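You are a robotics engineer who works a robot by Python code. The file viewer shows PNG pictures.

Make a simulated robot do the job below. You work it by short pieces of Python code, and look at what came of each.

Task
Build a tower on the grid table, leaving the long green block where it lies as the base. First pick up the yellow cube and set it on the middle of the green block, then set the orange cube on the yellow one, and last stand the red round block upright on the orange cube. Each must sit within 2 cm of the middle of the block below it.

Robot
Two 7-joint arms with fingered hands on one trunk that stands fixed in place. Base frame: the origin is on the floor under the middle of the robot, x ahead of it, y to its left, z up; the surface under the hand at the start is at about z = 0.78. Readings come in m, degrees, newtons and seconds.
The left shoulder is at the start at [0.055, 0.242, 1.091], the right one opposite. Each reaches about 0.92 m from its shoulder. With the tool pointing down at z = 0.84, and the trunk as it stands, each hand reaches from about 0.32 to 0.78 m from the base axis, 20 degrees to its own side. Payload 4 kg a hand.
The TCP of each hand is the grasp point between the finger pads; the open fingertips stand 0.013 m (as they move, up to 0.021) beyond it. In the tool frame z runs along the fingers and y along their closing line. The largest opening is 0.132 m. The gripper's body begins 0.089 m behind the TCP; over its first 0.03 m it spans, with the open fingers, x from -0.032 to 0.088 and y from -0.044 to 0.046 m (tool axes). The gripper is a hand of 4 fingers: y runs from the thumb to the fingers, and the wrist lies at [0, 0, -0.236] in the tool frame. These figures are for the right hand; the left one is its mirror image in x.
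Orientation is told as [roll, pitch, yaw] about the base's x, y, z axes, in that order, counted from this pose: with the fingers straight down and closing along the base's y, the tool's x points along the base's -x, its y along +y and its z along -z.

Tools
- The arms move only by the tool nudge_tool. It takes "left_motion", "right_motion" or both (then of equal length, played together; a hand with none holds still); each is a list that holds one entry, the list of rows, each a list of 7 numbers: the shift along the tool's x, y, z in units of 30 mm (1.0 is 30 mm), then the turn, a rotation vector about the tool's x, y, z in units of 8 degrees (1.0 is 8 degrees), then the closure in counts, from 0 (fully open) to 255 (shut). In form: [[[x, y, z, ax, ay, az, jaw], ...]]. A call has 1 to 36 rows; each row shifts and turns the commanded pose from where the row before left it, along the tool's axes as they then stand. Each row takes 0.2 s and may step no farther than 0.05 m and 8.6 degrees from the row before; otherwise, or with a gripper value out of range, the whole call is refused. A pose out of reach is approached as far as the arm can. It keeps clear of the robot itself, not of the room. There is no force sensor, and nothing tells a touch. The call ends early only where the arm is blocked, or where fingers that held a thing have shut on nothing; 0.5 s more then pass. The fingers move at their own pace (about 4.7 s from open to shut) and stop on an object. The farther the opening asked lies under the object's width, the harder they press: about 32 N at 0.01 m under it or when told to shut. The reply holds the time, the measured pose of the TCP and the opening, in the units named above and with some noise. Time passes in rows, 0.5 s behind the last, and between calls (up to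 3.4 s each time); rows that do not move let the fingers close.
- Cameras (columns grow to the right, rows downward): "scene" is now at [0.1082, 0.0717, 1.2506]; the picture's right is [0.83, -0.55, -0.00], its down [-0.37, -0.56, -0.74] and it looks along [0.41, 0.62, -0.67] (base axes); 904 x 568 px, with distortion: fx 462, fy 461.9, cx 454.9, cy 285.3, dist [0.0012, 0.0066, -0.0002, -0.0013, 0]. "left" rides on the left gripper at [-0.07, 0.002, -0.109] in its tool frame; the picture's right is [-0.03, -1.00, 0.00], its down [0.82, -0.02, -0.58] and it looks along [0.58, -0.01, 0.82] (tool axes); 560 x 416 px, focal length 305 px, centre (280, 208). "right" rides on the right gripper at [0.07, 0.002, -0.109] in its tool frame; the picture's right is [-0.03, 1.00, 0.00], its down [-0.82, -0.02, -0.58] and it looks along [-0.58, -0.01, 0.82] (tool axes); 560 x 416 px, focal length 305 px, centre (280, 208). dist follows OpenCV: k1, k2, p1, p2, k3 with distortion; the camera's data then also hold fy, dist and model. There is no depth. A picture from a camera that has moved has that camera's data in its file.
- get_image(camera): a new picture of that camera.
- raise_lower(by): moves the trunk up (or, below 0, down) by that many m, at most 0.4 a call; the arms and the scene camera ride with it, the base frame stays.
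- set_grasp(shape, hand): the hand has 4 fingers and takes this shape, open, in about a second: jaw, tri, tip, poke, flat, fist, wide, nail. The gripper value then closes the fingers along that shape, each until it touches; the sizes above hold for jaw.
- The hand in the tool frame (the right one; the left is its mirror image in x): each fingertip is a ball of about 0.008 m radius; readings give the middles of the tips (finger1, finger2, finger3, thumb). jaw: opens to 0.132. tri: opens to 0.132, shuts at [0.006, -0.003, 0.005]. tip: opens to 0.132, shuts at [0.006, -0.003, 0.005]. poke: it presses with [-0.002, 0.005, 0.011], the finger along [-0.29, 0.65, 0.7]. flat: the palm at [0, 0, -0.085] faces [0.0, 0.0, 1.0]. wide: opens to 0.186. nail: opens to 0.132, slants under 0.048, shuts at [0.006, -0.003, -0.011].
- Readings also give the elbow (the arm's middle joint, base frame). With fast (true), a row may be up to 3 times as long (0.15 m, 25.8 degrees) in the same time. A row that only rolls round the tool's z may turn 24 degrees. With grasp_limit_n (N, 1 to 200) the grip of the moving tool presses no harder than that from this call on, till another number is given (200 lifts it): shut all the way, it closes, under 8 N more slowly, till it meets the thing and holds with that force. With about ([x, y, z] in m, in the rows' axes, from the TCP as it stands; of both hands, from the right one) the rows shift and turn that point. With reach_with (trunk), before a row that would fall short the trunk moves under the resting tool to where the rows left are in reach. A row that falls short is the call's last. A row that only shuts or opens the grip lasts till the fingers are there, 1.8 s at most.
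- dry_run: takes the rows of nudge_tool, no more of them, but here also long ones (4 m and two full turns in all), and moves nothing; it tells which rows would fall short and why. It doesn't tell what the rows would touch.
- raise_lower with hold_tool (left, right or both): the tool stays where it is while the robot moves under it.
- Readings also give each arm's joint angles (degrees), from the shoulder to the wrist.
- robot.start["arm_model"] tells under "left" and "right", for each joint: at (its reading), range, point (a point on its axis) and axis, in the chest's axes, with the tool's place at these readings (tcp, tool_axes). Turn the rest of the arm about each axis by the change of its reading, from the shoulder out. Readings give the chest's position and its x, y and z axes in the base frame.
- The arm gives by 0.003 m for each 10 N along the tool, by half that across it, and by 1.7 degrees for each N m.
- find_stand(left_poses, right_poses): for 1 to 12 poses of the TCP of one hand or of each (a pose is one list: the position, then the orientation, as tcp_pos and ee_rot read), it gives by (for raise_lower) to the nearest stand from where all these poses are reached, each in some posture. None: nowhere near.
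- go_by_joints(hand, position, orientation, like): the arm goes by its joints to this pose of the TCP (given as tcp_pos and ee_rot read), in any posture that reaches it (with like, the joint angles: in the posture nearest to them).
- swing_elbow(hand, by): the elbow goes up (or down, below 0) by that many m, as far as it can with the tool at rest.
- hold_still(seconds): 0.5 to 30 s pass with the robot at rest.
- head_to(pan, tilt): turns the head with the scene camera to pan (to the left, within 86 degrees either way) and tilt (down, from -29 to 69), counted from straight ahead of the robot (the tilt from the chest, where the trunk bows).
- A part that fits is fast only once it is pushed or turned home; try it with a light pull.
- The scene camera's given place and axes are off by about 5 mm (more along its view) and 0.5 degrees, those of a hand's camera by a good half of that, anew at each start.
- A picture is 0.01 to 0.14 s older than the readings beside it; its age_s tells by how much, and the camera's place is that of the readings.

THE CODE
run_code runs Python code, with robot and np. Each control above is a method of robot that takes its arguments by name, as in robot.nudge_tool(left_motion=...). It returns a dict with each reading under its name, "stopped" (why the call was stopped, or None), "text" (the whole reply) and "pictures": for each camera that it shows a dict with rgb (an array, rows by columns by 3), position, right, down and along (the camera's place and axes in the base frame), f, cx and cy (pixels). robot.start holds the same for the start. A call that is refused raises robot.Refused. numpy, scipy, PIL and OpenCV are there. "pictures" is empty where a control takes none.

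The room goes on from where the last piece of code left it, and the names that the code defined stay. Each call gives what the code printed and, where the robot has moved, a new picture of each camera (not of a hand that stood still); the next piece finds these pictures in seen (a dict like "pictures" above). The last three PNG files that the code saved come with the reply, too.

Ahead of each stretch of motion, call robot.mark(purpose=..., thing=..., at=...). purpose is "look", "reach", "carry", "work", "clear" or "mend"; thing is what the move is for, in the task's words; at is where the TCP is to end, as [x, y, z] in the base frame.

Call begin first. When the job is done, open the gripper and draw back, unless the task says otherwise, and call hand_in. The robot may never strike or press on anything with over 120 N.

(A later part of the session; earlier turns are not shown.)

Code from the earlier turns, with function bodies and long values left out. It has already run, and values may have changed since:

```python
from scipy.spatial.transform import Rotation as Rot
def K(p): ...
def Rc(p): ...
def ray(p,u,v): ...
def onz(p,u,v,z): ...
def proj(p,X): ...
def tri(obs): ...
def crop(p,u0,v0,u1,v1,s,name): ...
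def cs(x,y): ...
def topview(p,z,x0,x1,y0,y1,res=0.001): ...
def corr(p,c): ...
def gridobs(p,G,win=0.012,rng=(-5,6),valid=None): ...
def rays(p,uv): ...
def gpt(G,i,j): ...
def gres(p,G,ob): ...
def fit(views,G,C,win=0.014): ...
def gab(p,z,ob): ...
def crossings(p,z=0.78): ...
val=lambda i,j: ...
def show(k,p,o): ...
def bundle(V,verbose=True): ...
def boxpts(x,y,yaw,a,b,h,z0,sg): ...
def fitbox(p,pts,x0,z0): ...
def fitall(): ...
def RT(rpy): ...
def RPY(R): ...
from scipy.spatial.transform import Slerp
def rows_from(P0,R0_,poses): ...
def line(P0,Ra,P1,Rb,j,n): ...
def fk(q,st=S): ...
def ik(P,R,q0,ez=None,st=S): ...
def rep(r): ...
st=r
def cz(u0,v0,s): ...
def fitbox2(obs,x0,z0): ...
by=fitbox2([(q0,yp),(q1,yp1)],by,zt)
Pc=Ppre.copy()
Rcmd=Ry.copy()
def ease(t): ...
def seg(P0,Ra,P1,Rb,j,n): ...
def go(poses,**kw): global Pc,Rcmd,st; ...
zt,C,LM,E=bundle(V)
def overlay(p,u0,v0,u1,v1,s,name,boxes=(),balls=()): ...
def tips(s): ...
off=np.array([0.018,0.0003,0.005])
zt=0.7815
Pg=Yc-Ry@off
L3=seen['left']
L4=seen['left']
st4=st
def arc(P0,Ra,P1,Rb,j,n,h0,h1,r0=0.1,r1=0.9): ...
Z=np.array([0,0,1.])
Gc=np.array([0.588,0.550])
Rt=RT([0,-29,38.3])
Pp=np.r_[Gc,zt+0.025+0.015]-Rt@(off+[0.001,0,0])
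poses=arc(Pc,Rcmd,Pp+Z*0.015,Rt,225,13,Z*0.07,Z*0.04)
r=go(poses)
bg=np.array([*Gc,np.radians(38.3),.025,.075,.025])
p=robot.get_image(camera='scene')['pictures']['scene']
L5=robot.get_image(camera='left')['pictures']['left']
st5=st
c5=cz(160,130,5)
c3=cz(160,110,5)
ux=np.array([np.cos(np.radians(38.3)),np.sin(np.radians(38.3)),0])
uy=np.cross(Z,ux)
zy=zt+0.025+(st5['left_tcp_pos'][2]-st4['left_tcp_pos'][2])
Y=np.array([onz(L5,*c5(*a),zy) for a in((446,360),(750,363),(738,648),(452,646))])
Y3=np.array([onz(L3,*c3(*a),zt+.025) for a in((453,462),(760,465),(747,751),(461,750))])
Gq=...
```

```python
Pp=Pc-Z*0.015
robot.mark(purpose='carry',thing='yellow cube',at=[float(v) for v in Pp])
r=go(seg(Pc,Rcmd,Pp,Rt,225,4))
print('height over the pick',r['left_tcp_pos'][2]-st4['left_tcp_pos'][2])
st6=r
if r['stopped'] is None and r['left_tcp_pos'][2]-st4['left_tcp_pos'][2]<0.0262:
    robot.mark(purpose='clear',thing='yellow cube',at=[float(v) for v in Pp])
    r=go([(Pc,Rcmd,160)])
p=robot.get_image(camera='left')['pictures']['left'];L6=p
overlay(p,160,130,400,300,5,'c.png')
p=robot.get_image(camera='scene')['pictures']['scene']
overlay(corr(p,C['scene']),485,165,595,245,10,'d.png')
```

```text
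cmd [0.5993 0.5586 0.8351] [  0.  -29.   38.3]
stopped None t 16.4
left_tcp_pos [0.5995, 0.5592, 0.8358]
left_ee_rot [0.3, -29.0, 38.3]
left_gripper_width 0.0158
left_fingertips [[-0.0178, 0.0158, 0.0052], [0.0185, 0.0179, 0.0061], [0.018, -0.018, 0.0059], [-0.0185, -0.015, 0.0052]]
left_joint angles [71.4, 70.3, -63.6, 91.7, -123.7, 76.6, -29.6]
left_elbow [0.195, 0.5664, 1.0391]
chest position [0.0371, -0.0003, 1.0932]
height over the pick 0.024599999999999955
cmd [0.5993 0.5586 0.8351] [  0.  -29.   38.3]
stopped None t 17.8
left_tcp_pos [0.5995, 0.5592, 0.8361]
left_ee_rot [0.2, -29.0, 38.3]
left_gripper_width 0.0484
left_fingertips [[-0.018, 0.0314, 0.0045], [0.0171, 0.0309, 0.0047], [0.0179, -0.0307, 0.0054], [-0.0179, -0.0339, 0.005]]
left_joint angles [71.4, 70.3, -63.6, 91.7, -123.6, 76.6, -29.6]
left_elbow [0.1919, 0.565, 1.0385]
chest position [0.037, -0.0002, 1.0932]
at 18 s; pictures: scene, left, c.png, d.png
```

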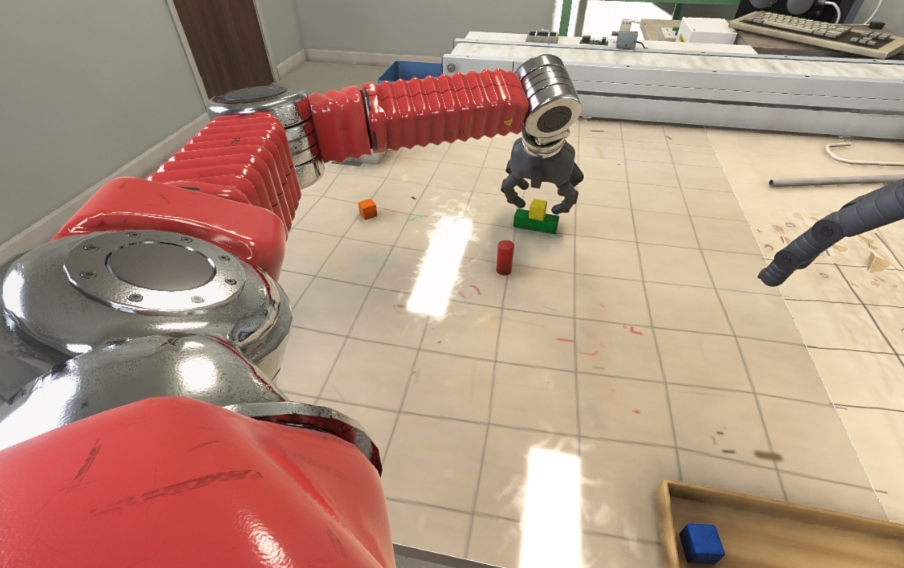

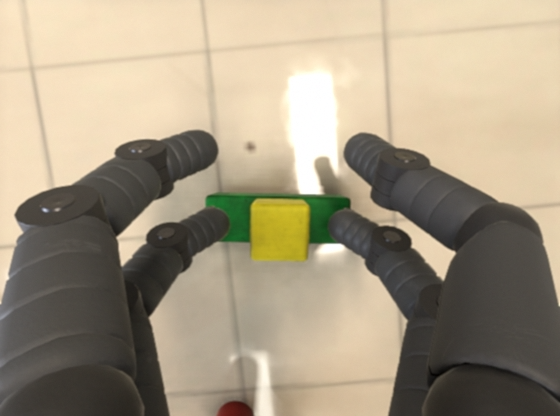

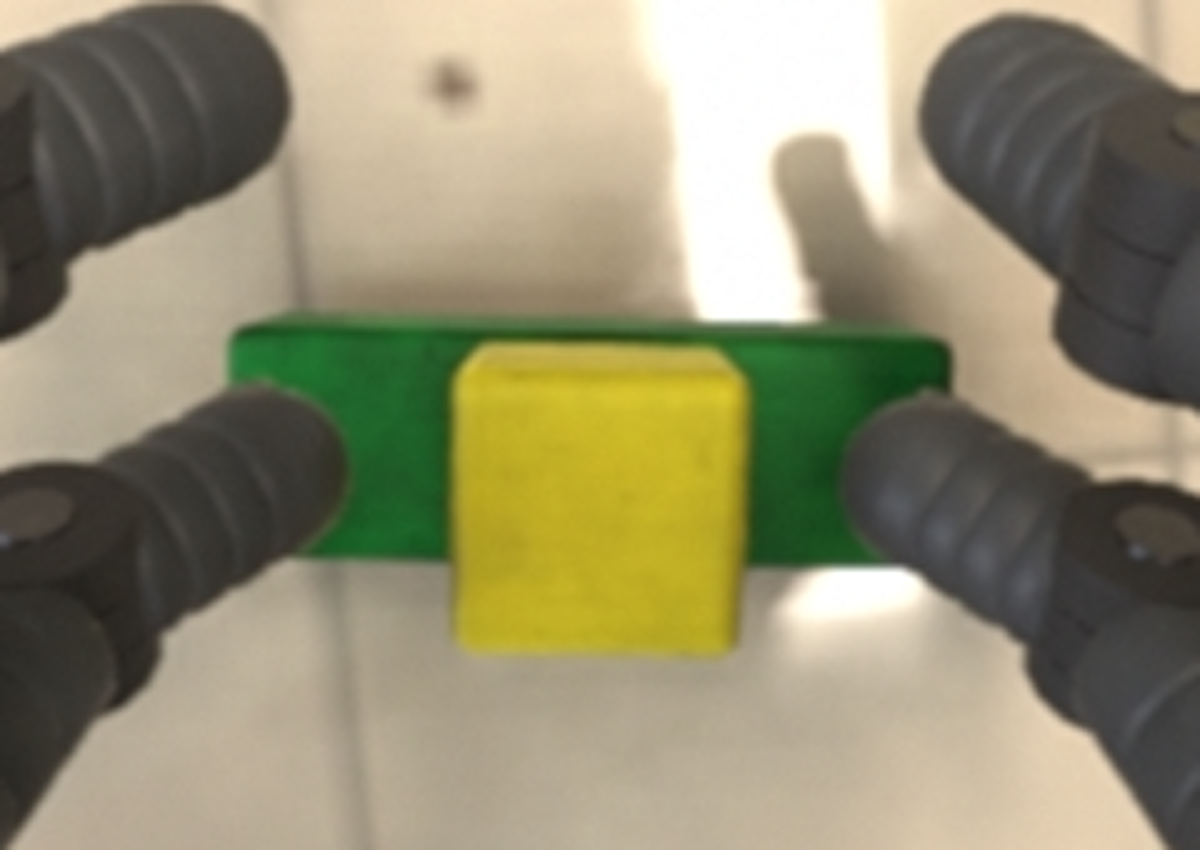

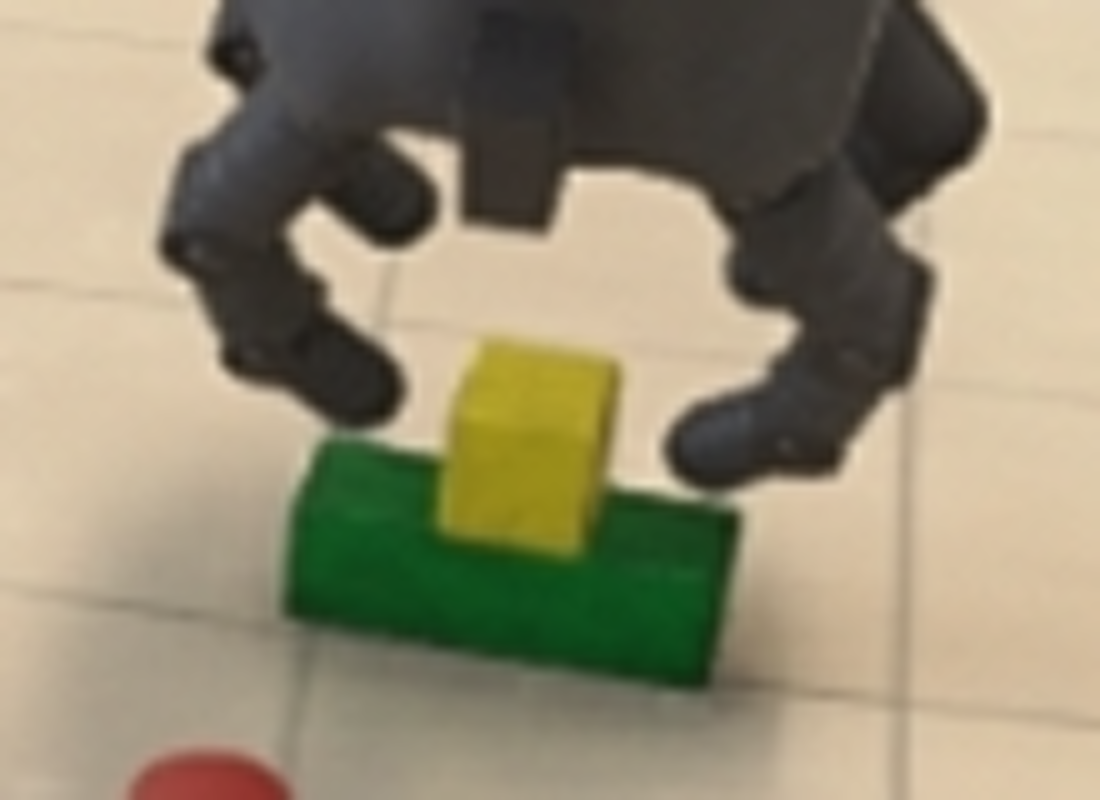

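```python
Pp_y=Pp.copy()
Oc=np.array([0.359,0.750,zt+0.015])
for yaw in (87.7,-2.3):
    Ro=RT([0,-29,yaw]);Pg=Oc-Ro@off
    a=arc(Pc,Rcmd,Pg+Z*0.035,Ro,150,18,Z*0.12,Z*0.06,r0=0.2)
    b=seg(a[-1][0],Ro,Pg,Ro,170,2)
    c=arc(Pg,Ro,Pp_y+Z*0.04,Rt,225,16,Z*0.1,Z*0.05)
    print(yaw,robot.dry_run(left_motion=[rows_from(Pc,Rcmd,a+b+c)])['text'])
print(np.array([p[0]-Pc for p in a[:5]]))
```

```text
87.7 every row is in reach
left fingertips at the last pose, as now bent (base frame): [[0.594, 0.595, 0.88], [0.57, 0.575, 0.862], [0.609, 0.526, 0.863], [0.635, 0.544, 0.88]]
-2.3 every row is in reach
left fingertips at the last pose, as now bent (base frame): [[0.594, 0.596, 0.88], [0.57, 0.575, 0.863], [0.608, 0.527, 0.863], [0.634, 0.544, 0.88]]
[[-0.0007  0.0006  0.0111]
 [-0.0034  0.0029  0.0235]
 [-0.0091  0.0076  0.0362]
 [-0.0183  0.0153  0.048 ]
 [-0.0313  0.0263  0.0582]]
at 18 s; pictures: scene
```

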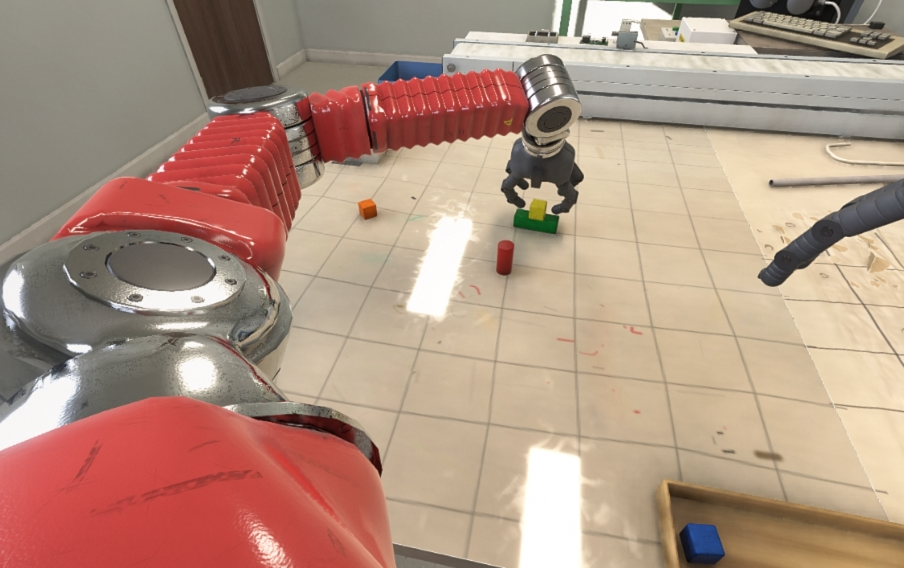

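```python
Ro=RT([0,-29,87.7]);Pg=Oc-Ro@off
robot.mark(purpose='reach',thing='orange cube',at=[float(v) for v in Pg])
r=go([(Pc+Z*0.008,Rcmd,155)]+arc(Pc+Z*0.008,Rcmd,Pg+Z*0.033,Ro,155,18,Z*0.11,Z*0.06,r0=0.2))
p=robot.get_image(camera='left')['pictures']['left'];L7=p
bo=np.array([*Oc[:2],np.radians(87.7),.025,.025,.025])
overlay(p,160,130,400,300,5,'c.png',[(bo,zt)])
```

```text
cmd [0.3598 0.7633 0.8426] [  0.  -29.   87.7]
stopped None t 22.1
left_tcp_pos [0.36, 0.7643, 0.8434]
left_ee_rot [0.2, -28.9, 87.4]
left_gripper_width 0.0517
left_fingertips [[-0.0176, 0.0331, 0.0045], [0.0187, 0.033, 0.005], [0.0179, -0.0339, 0.0043], [-0.0179, -0.0336, 0.0046]]
left_joint angles [63.2, 99.3, -67.5, 94.6, -115.2, 76.4, 0.2]
left_elbow [0.0404, 0.5961, 1.1172]
chest position [0.0368, -0.0002, 1.0932]
at 22 s; pictures: scene, left, c.png
```

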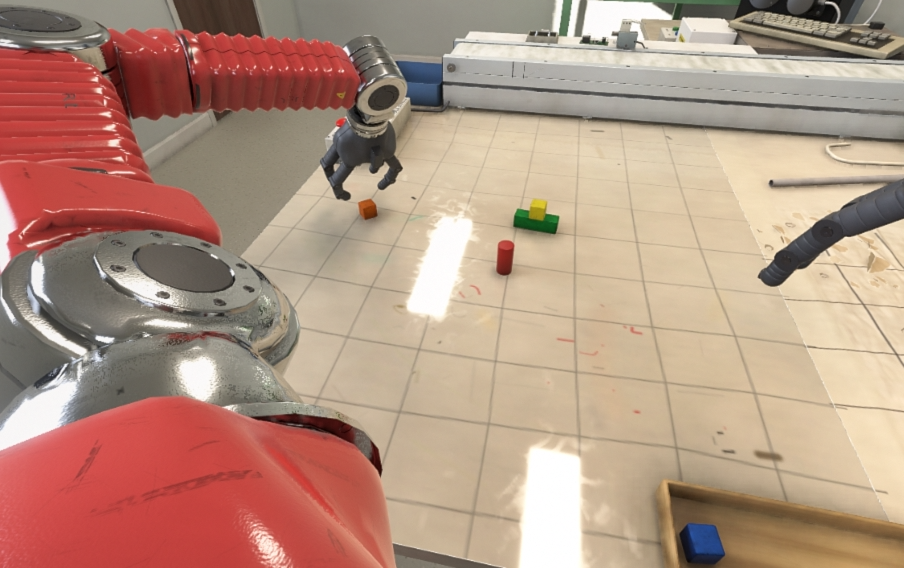

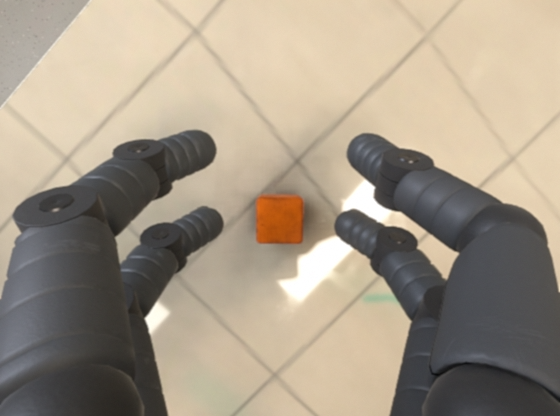

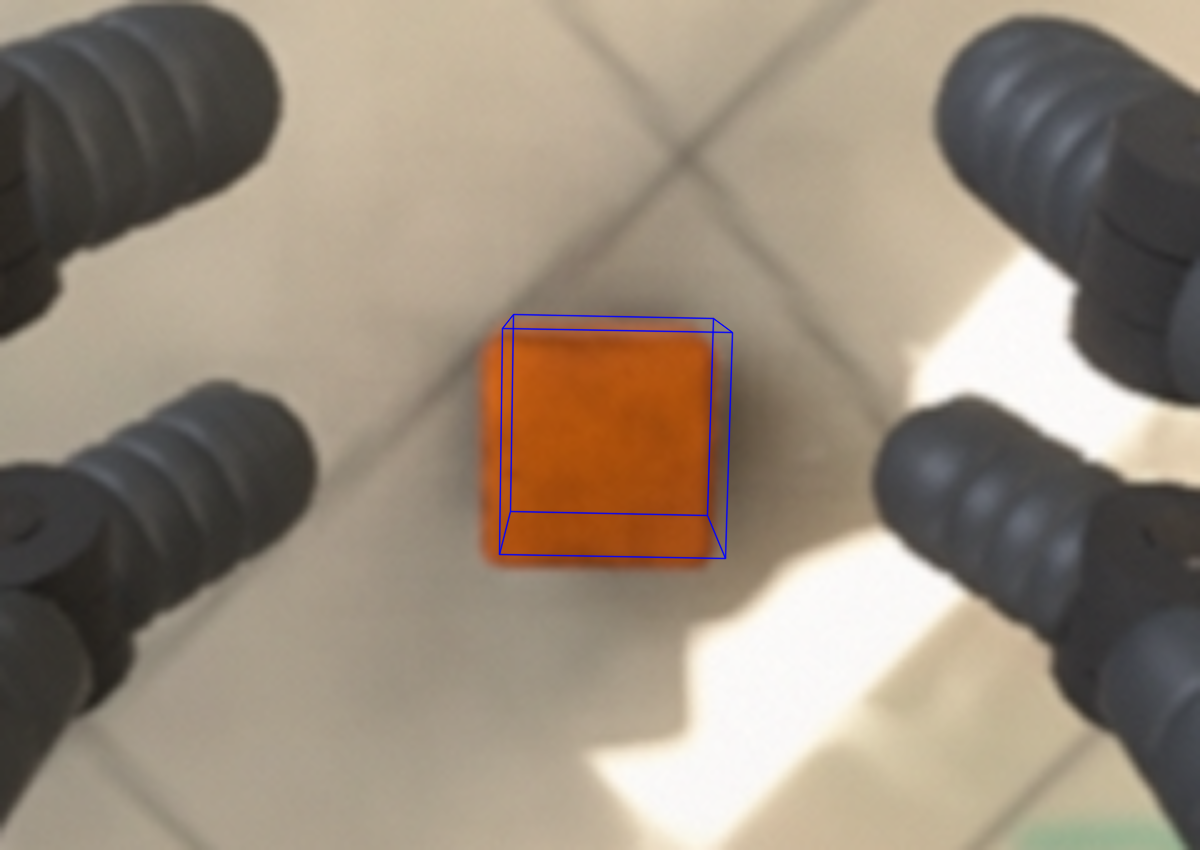

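```python
O=np.array([onz(L7,*c5(*a),zt+.025) for a in((481,339),(717,341),(711,570),(483,568))]).mean(0)
Y4=np.array([onz(L4,*c3(*a),zt+.025) for a in((446,460),(750,463),(738,749),(453,747))]).mean(0)
# cube top relative to the camera when held, in camera axes
rel=Rc(L4).T@(Y4-L4['position'])
d=O-(L7['position']+Rc(L7)@rel);print(O,d,L7['position'],Pc+Rcmd@[-0.07,0.002,-0.109])
Pg=Pc+np.r_[d[:2],-0.0325]+np.array([0,-0.0007,0]);print(Pg)
robot.mark(purpose='reach',thing='orange cube',at=[float(v) for v in Pg])
r=go(seg(Pc,Rcmd,Pg,Ro,178,5)+[(Pg,Ro,178),(Pg,Ro,225)],grasp_limit_n=12)
st8=r
p=robot.get_image(camera='left')['pictures']['left'];L8=p
overlay(p,160,130,400,300,5,'c.png')
```

```text
[0.3572 0.7488 0.8065] [ 0.0003 -0.0005 -0.0327] [0.3564 0.7742 0.9719] [0.3582 0.7717 0.9719]
[0.3602 0.7621 0.8101]
cmd [0.3602 0.7621 0.8101] [  0.  -29.   87.7]
stopped None t 24.6
left_tcp_pos [0.3606, 0.7621, 0.8101]
left_ee_rot [0.1, -28.9, 87.4]
left_gripper_width 0.0173
left_fingertips [[-0.0185, 0.0052, 0.0002], [0.0175, 0.0181, 0.0044], [0.0181, -0.0197, 0.0052], [-0.0176, -0.0091, 0.002]]
left_joint angles [60.9, 98.0, -70.0, 93.9, -116.5, 72.4, 3.0]
left_elbow [0.0448, 0.5946, 1.1136]
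chest position [0.0368, -0.0002, 1.0932]
at 25 s; pictures: scene, left, c.png
```

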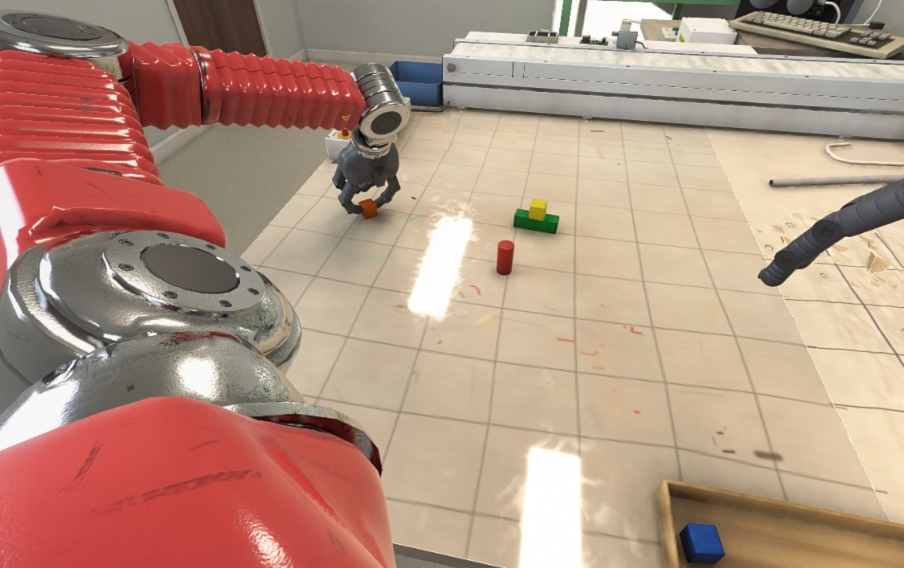

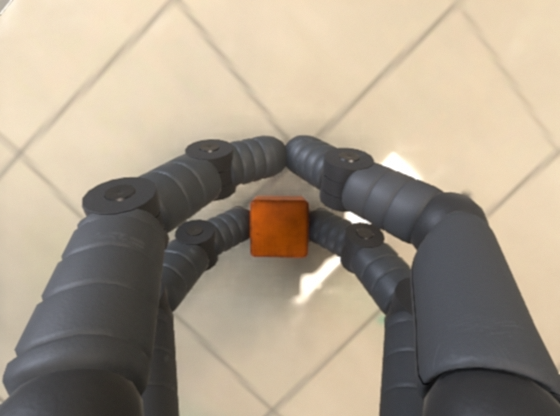

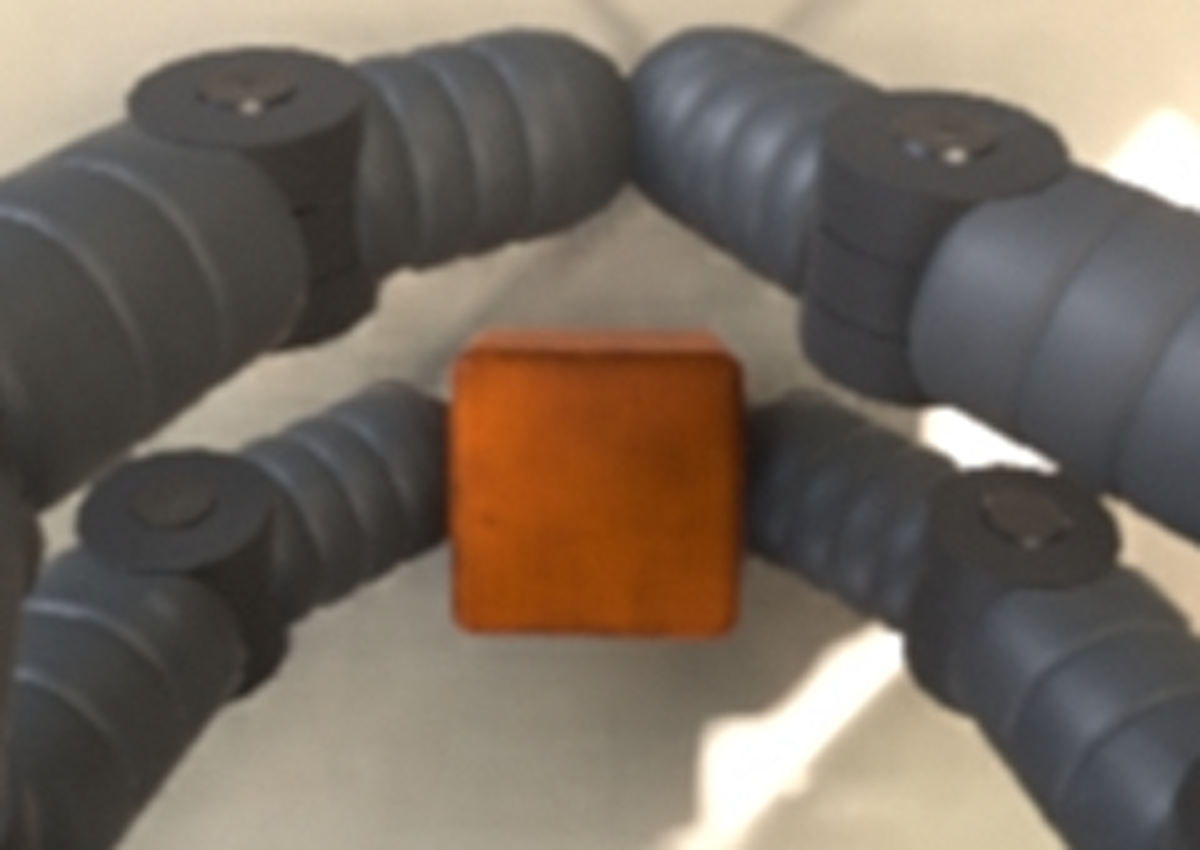

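```python
Pp=Pp_y+Z*0.0245-ux*0.0005
robot.mark(purpose='carry',thing='orange cube',at=[float(v) for v in Pp])
r=go(arc(Pc,Rcmd,Pp+Z*0.013,Rt,225,19,Z*0.12,Z*0.06,r0=0.12,r1=0.85))
p=robot.get_image(camera='left')['pictures']['left'];L9=p
overlay(p,160,130,400,300,5,'c.png')
p=robot.get_image(camera='scene')['pictures']['scene']
overlay(corr(p,C['scene']),485,160,595,240,10,'d.png')
```

```text
cmd [0.5989 0.5583 0.8726] [  0.  -29.   38.3]
stopped None t 28.9
left_tcp_pos [0.5997, 0.558, 0.8733]
left_ee_rot [-0.2, -29.2, 38.5]
left_gripper_width 0.0163
left_fingertips [[-0.018, 0.0153, 0.005], [0.0181, 0.0178, 0.0056], [0.0178, -0.0178, 0.0053], [-0.0172, -0.0162, 0.005]]
left_joint angles [74.2, 70.6, -61.2, 92.6, -122.0, 81.0, -31.4]
left_elbow [0.1916, 0.5653, 1.0492]
chest position [0.0362, -0.0004, 1.0932]
at 29 s; pictures: scene, left, c.png, d.png
```

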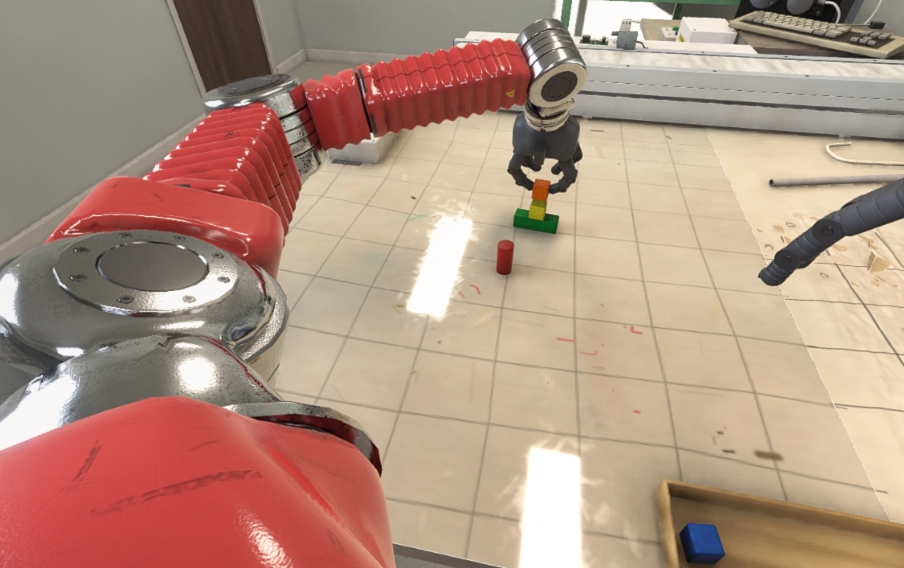

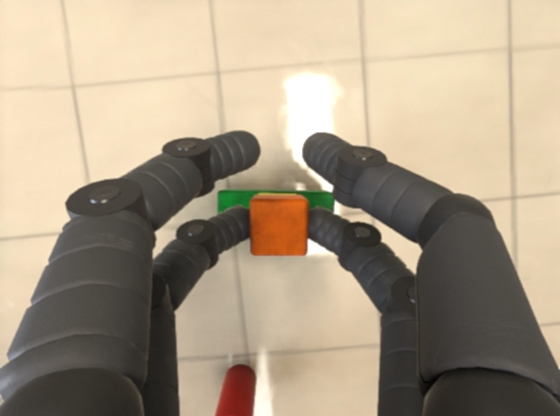

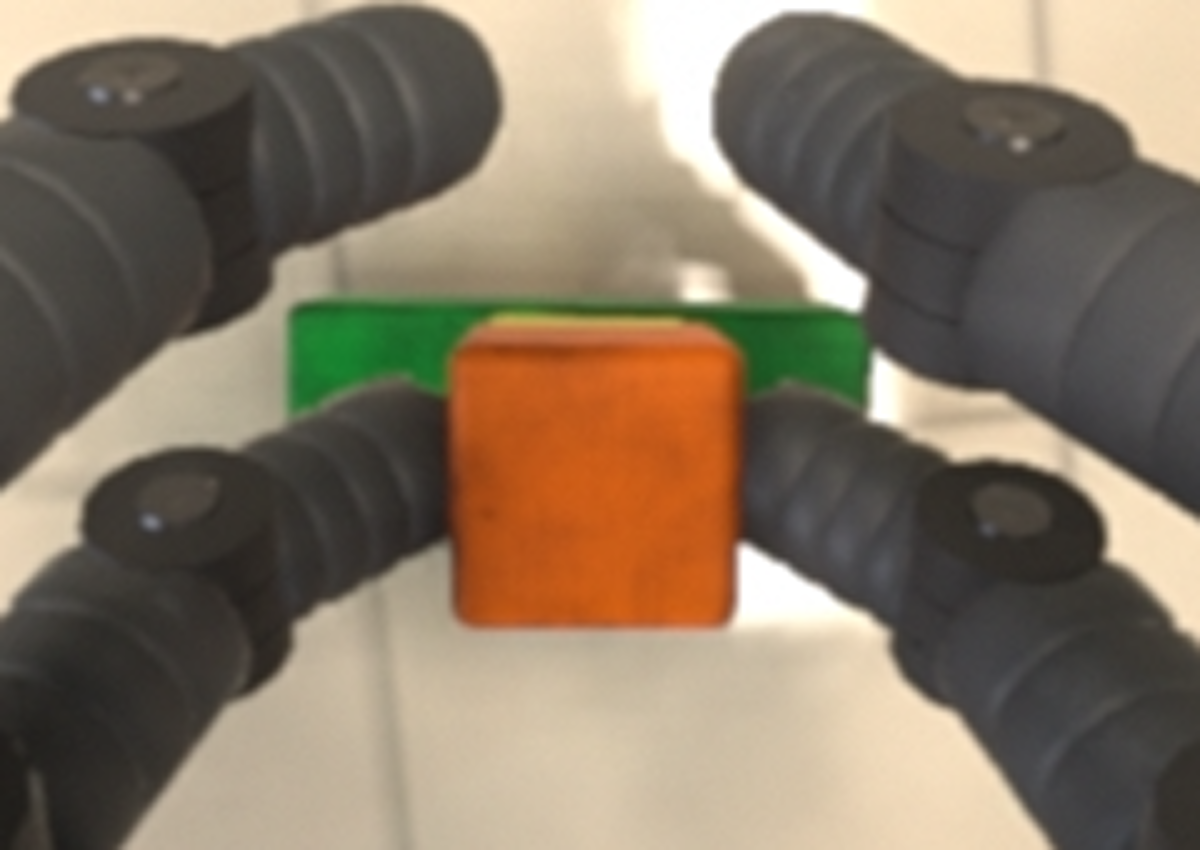

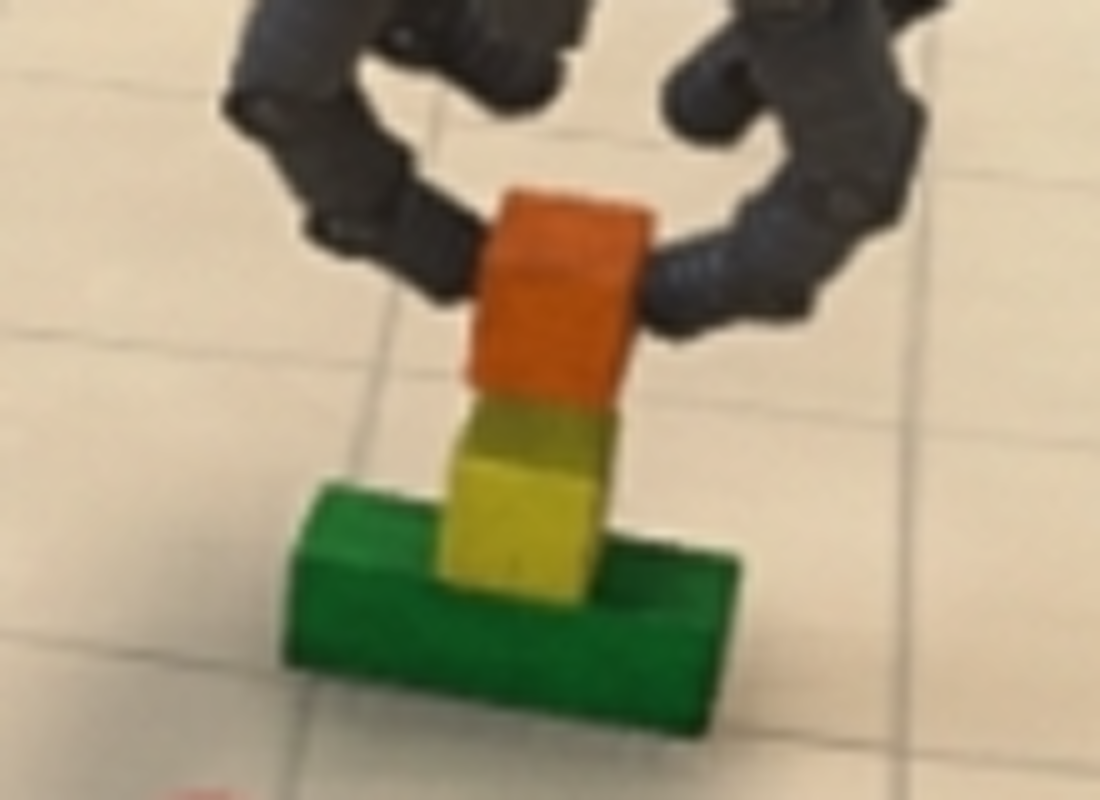

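```python
dz=st['left_tcp_pos'][2]-st8['left_tcp_pos'][2]
O=np.array([onz(L9,*c5(*a),zt+.025+dz) for a in((448,343),(747,347),(737,630),(454,628))]).mean(0)
Yb=np.array([onz(L9,*c5(*a),zt+.026) for a in((490,313),(685,317))]).mean(0)-ux*0.0125
d=(Yb-O);d[2]=0;print(O,Yb,d@np.c_[ux,uy],dz)
assert np.linalg.norm(d)<0.004
Pp=Pc+d*0.7-Z*(dz-0.05+0.0002)
robot.mark(purpose='carry',thing='orange cube',at=[float(v) for v in Pp])
r=go(seg(Pc,Rcmd,Pp,Rt,225,4))
h=r['left_tcp_pos'][2]-st8['left_tcp_pos'][2];print('height over the pick',h)
if r['stopped'] is None and h<0.0512:
    robot.mark(purpose='clear',thing='orange cube',at=[float(v) for v in Pp])
    r=go([(Pc,Rcmd,160)])
Pp_o=Pp.copy()
p=robot.get_image(camera='left')['pictures']['left'];L10=p
overlay(p,160,130,400,300,5,'c.png')
p=robot.get_image(camera='scene')['pictures']['scene']
overlay(corr(p,C['scene']),485,160,595,240,10,'d.png')
```

```text
[0.5873 0.5496 0.8697] [0.5863 0.5497 0.8075] [-0.0008  0.0007] 0.06319999999999992
cmd [0.5982 0.5583 0.8592] [  0.  -29.   38.3]
stopped None t 30.0
left_tcp_pos [0.598, 0.5584, 0.8618]
left_ee_rot [-0.2, -29.2, 38.5]
left_gripper_width 0.0161
left_fingertips [[-0.018, 0.0153, 0.005], [0.0181, 0.0178, 0.0056], [0.0178, -0.0178, 0.0053], [-0.0172, -0.0162, 0.005]]
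left_joint angles [72.9, 70.8, -61.5, 92.6, -122.5, 79.4, -30.8]
left_elbow [0.19, 0.5662, 1.0458]
chest position [0.0359, -0.0006, 1.0933]
height over the pick 0.05169999999999997
at 30 s; pictures: scene, left, c.png, d.png
```

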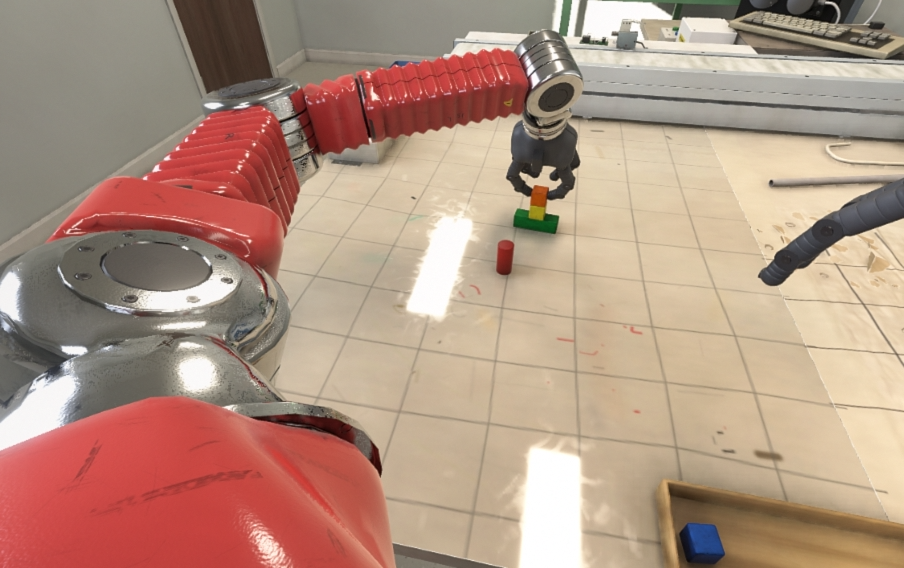

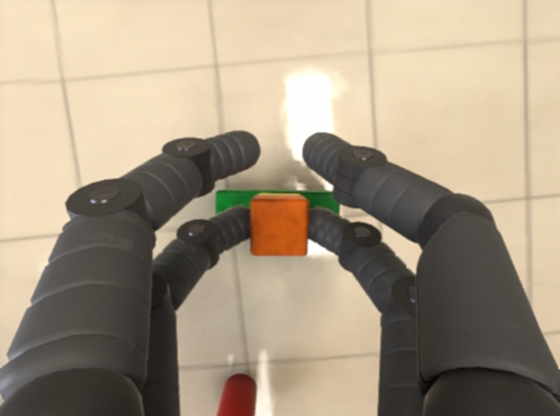

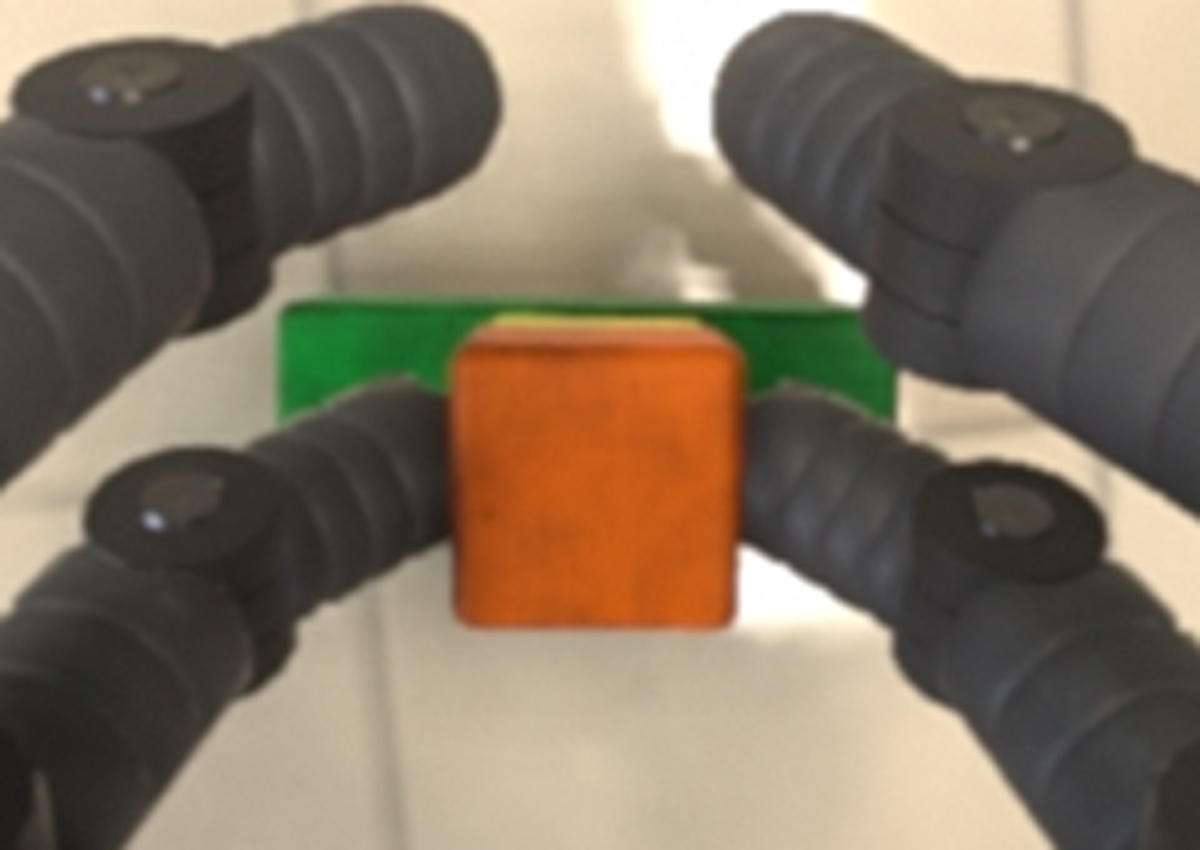

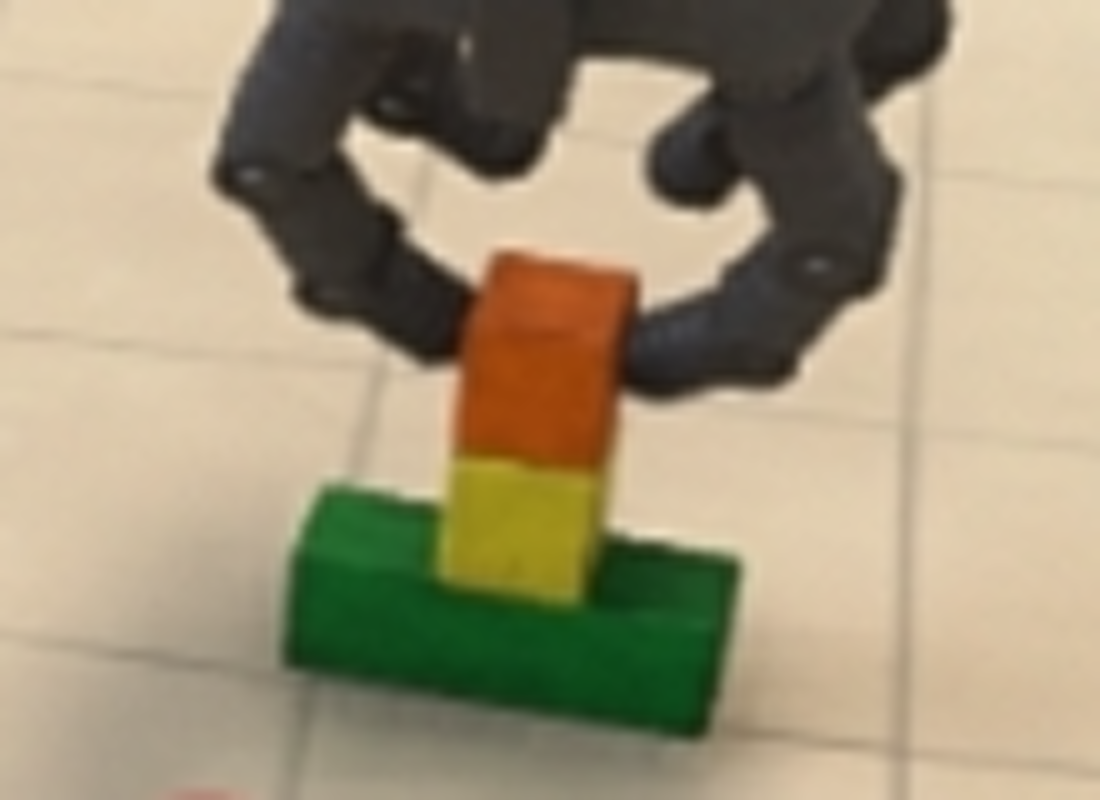

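```python
robot.mark(purpose='clear',thing='orange cube',at=[float(v) for v in Pp])
r=go([(Pc,Rcmd,160)])
p=robot.get_image(camera='left')['pictures']['left'];L10=p
overlay(p,160,170,400,416,4,'c.png')
p=robot.get_image(camera='scene')['pictures']['scene']
overlay(corr(p,C['scene']),475,170,595,285,8,'d.png')
```

```text
cmd [0.5982 0.5583 0.8592] [  0.  -29.   38.3]
stopped None t 31.5
left_tcp_pos [0.5983, 0.5588, 0.8608]
left_ee_rot [-0.2, -29.2, 38.5]
left_gripper_width 0.0485
left_fingertips [[-0.0179, 0.0328, 0.0041], [0.0182, 0.0314, 0.0043], [0.0178, -0.0311, 0.004], [-0.0181, -0.0328, 0.0052]]
left_joint angles [72.8, 70.8, -61.6, 92.6, -122.5, 79.4, -30.8]
left_elbow [0.19, 0.5662, 1.0458]
chest position [0.0362, -0.0003, 1.0932]
at 32 s; pictures: scene, left, c.png, d.png
```

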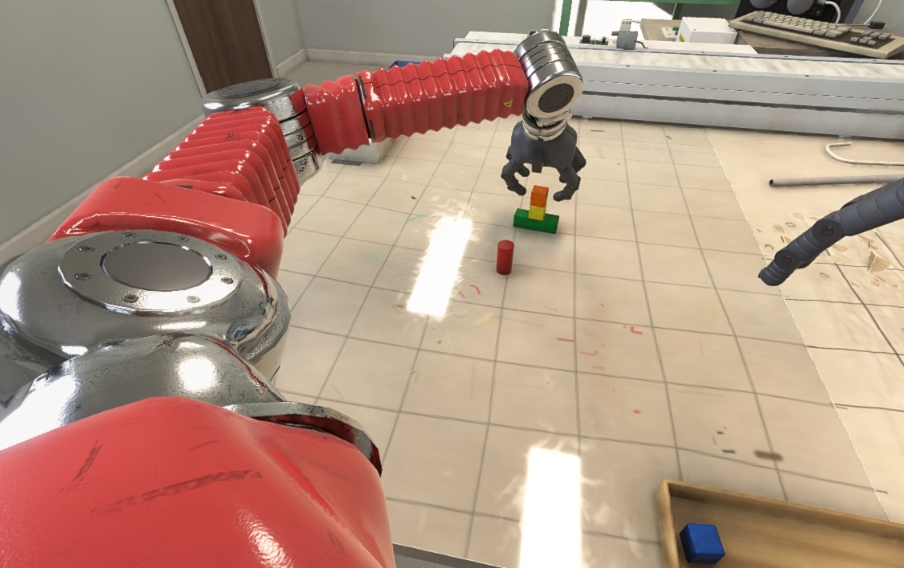

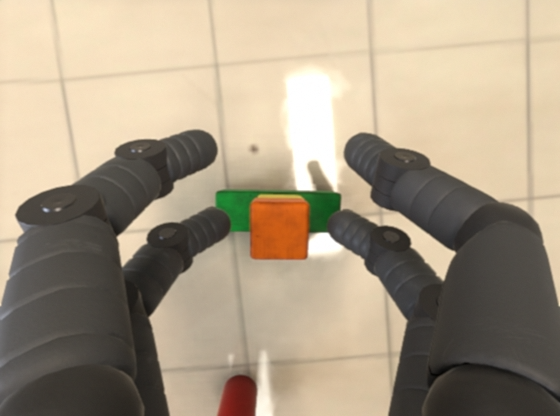

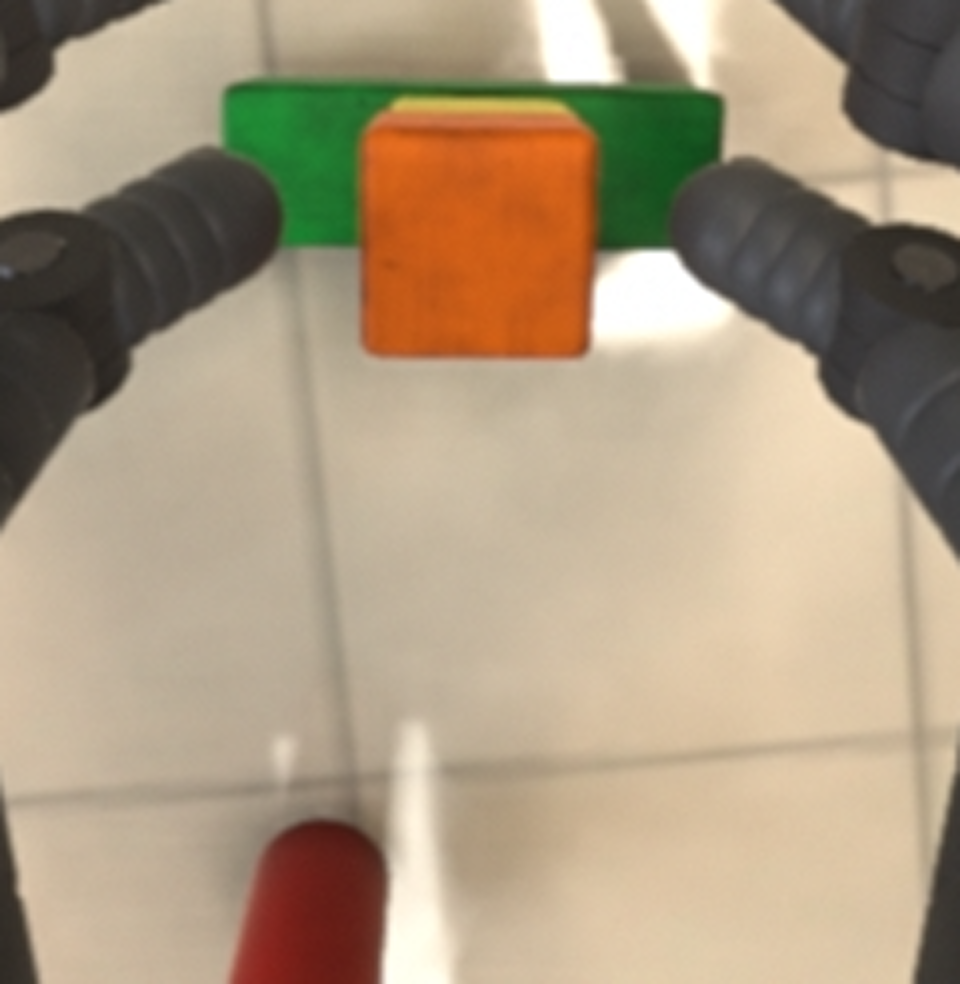

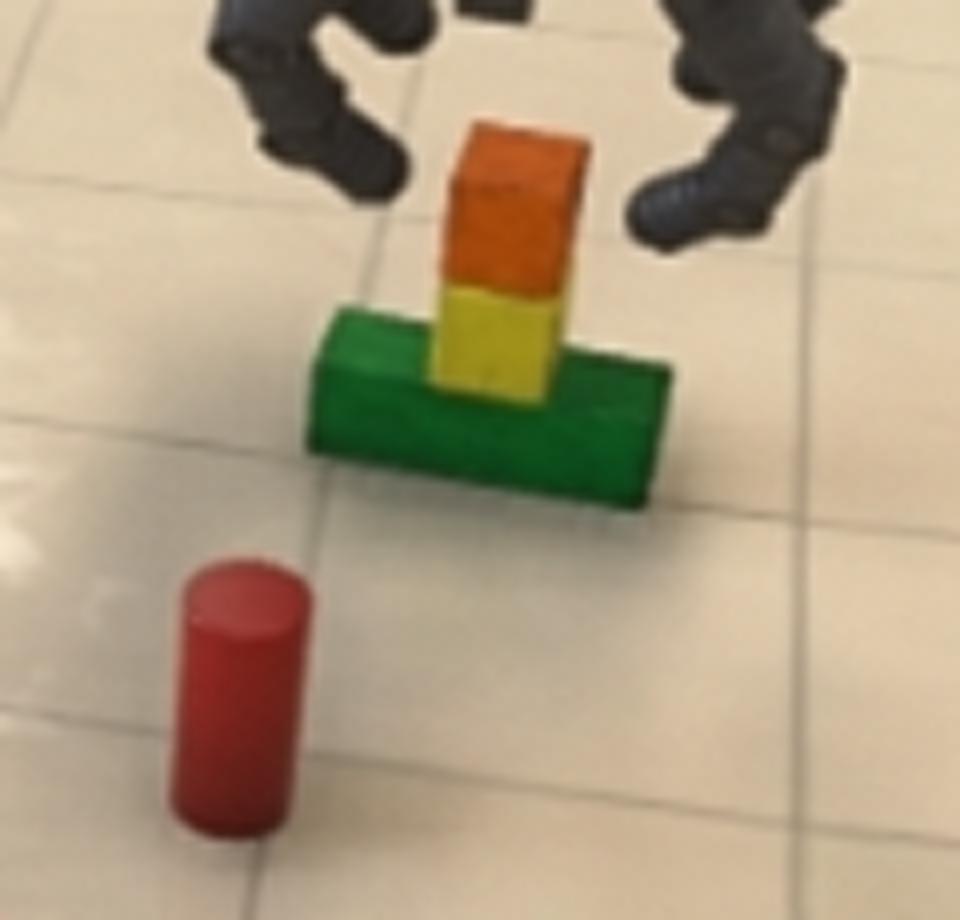

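```python
c10=cz(160,170,4)
e=onz(L10,*c10(325,819),zt+0.001)-ux*0.0122;print(e)
Otop=np.array([onz(L10,*c10(*a),zt+.075) for a in((359,128),(600,131),(591,359),(363,357))]).mean(0);print(Otop)
Rd=np.array([(e[0]+0.4695)/2,(e[1]+0.488)/2,zt+0.037])
Pg=Rd-Rt@off
poses=[(Pc+Z*0.008,Rcmd,155)]+arc(Pc+Z*0.008,Rcmd,Pg+Z*0.03,Rt,155,11,Z*0.04,Z*0.04)
t=robot.dry_run(left_motion=[rows_from(Pc,Rcmd,poses+[(Pg,Rt,155)])])['text'];print(t)
if t.startswith('every'):
    robot.mark(purpose='reach',thing='red round block',at=[float(v) for v in Pg])
    r=go(poses)
    p=robot.get_image(camera='left')['pictures']['left'];L11=p
    overlay(p,160,130,400,300,5,'c.png',[(np.array([*Rd[:2],np.radians(38.3),.025,.025,.05]),zt)])
```

```text
[0.466  0.4861 0.7825]
[0.585  0.5493 0.8565]
every row is in reach
left fingertips at the last pose, as now bent (base frame): [[0.472, 0.532, 0.837], [0.449, 0.511, 0.819], [0.487, 0.462, 0.82], [0.513, 0.48, 0.837]]
cmd [0.4784 0.4951 0.8616] [  0.  -29.   38.3]
stopped None t 34.6
left_tcp_pos [0.4777, 0.4951, 0.8633]
left_ee_rot [-0.2, -29.2, 38.5]
left_gripper_width 0.0505
left_fingertips [[-0.0179, 0.0328, 0.0041], [0.0188, 0.0343, 0.0061], [0.0177, -0.0347, 0.0051], [-0.0181, -0.0328, 0.0052]]
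left_joint angles [66.9, 86.1, -61.5, 123.1, -121.2, 81.8, -12.7]
left_elbow [0.105, 0.5932, 1.0778]
chest position [0.036, -0.0003, 1.0932]
at 35 s; pictures: scene, left, c.png
```

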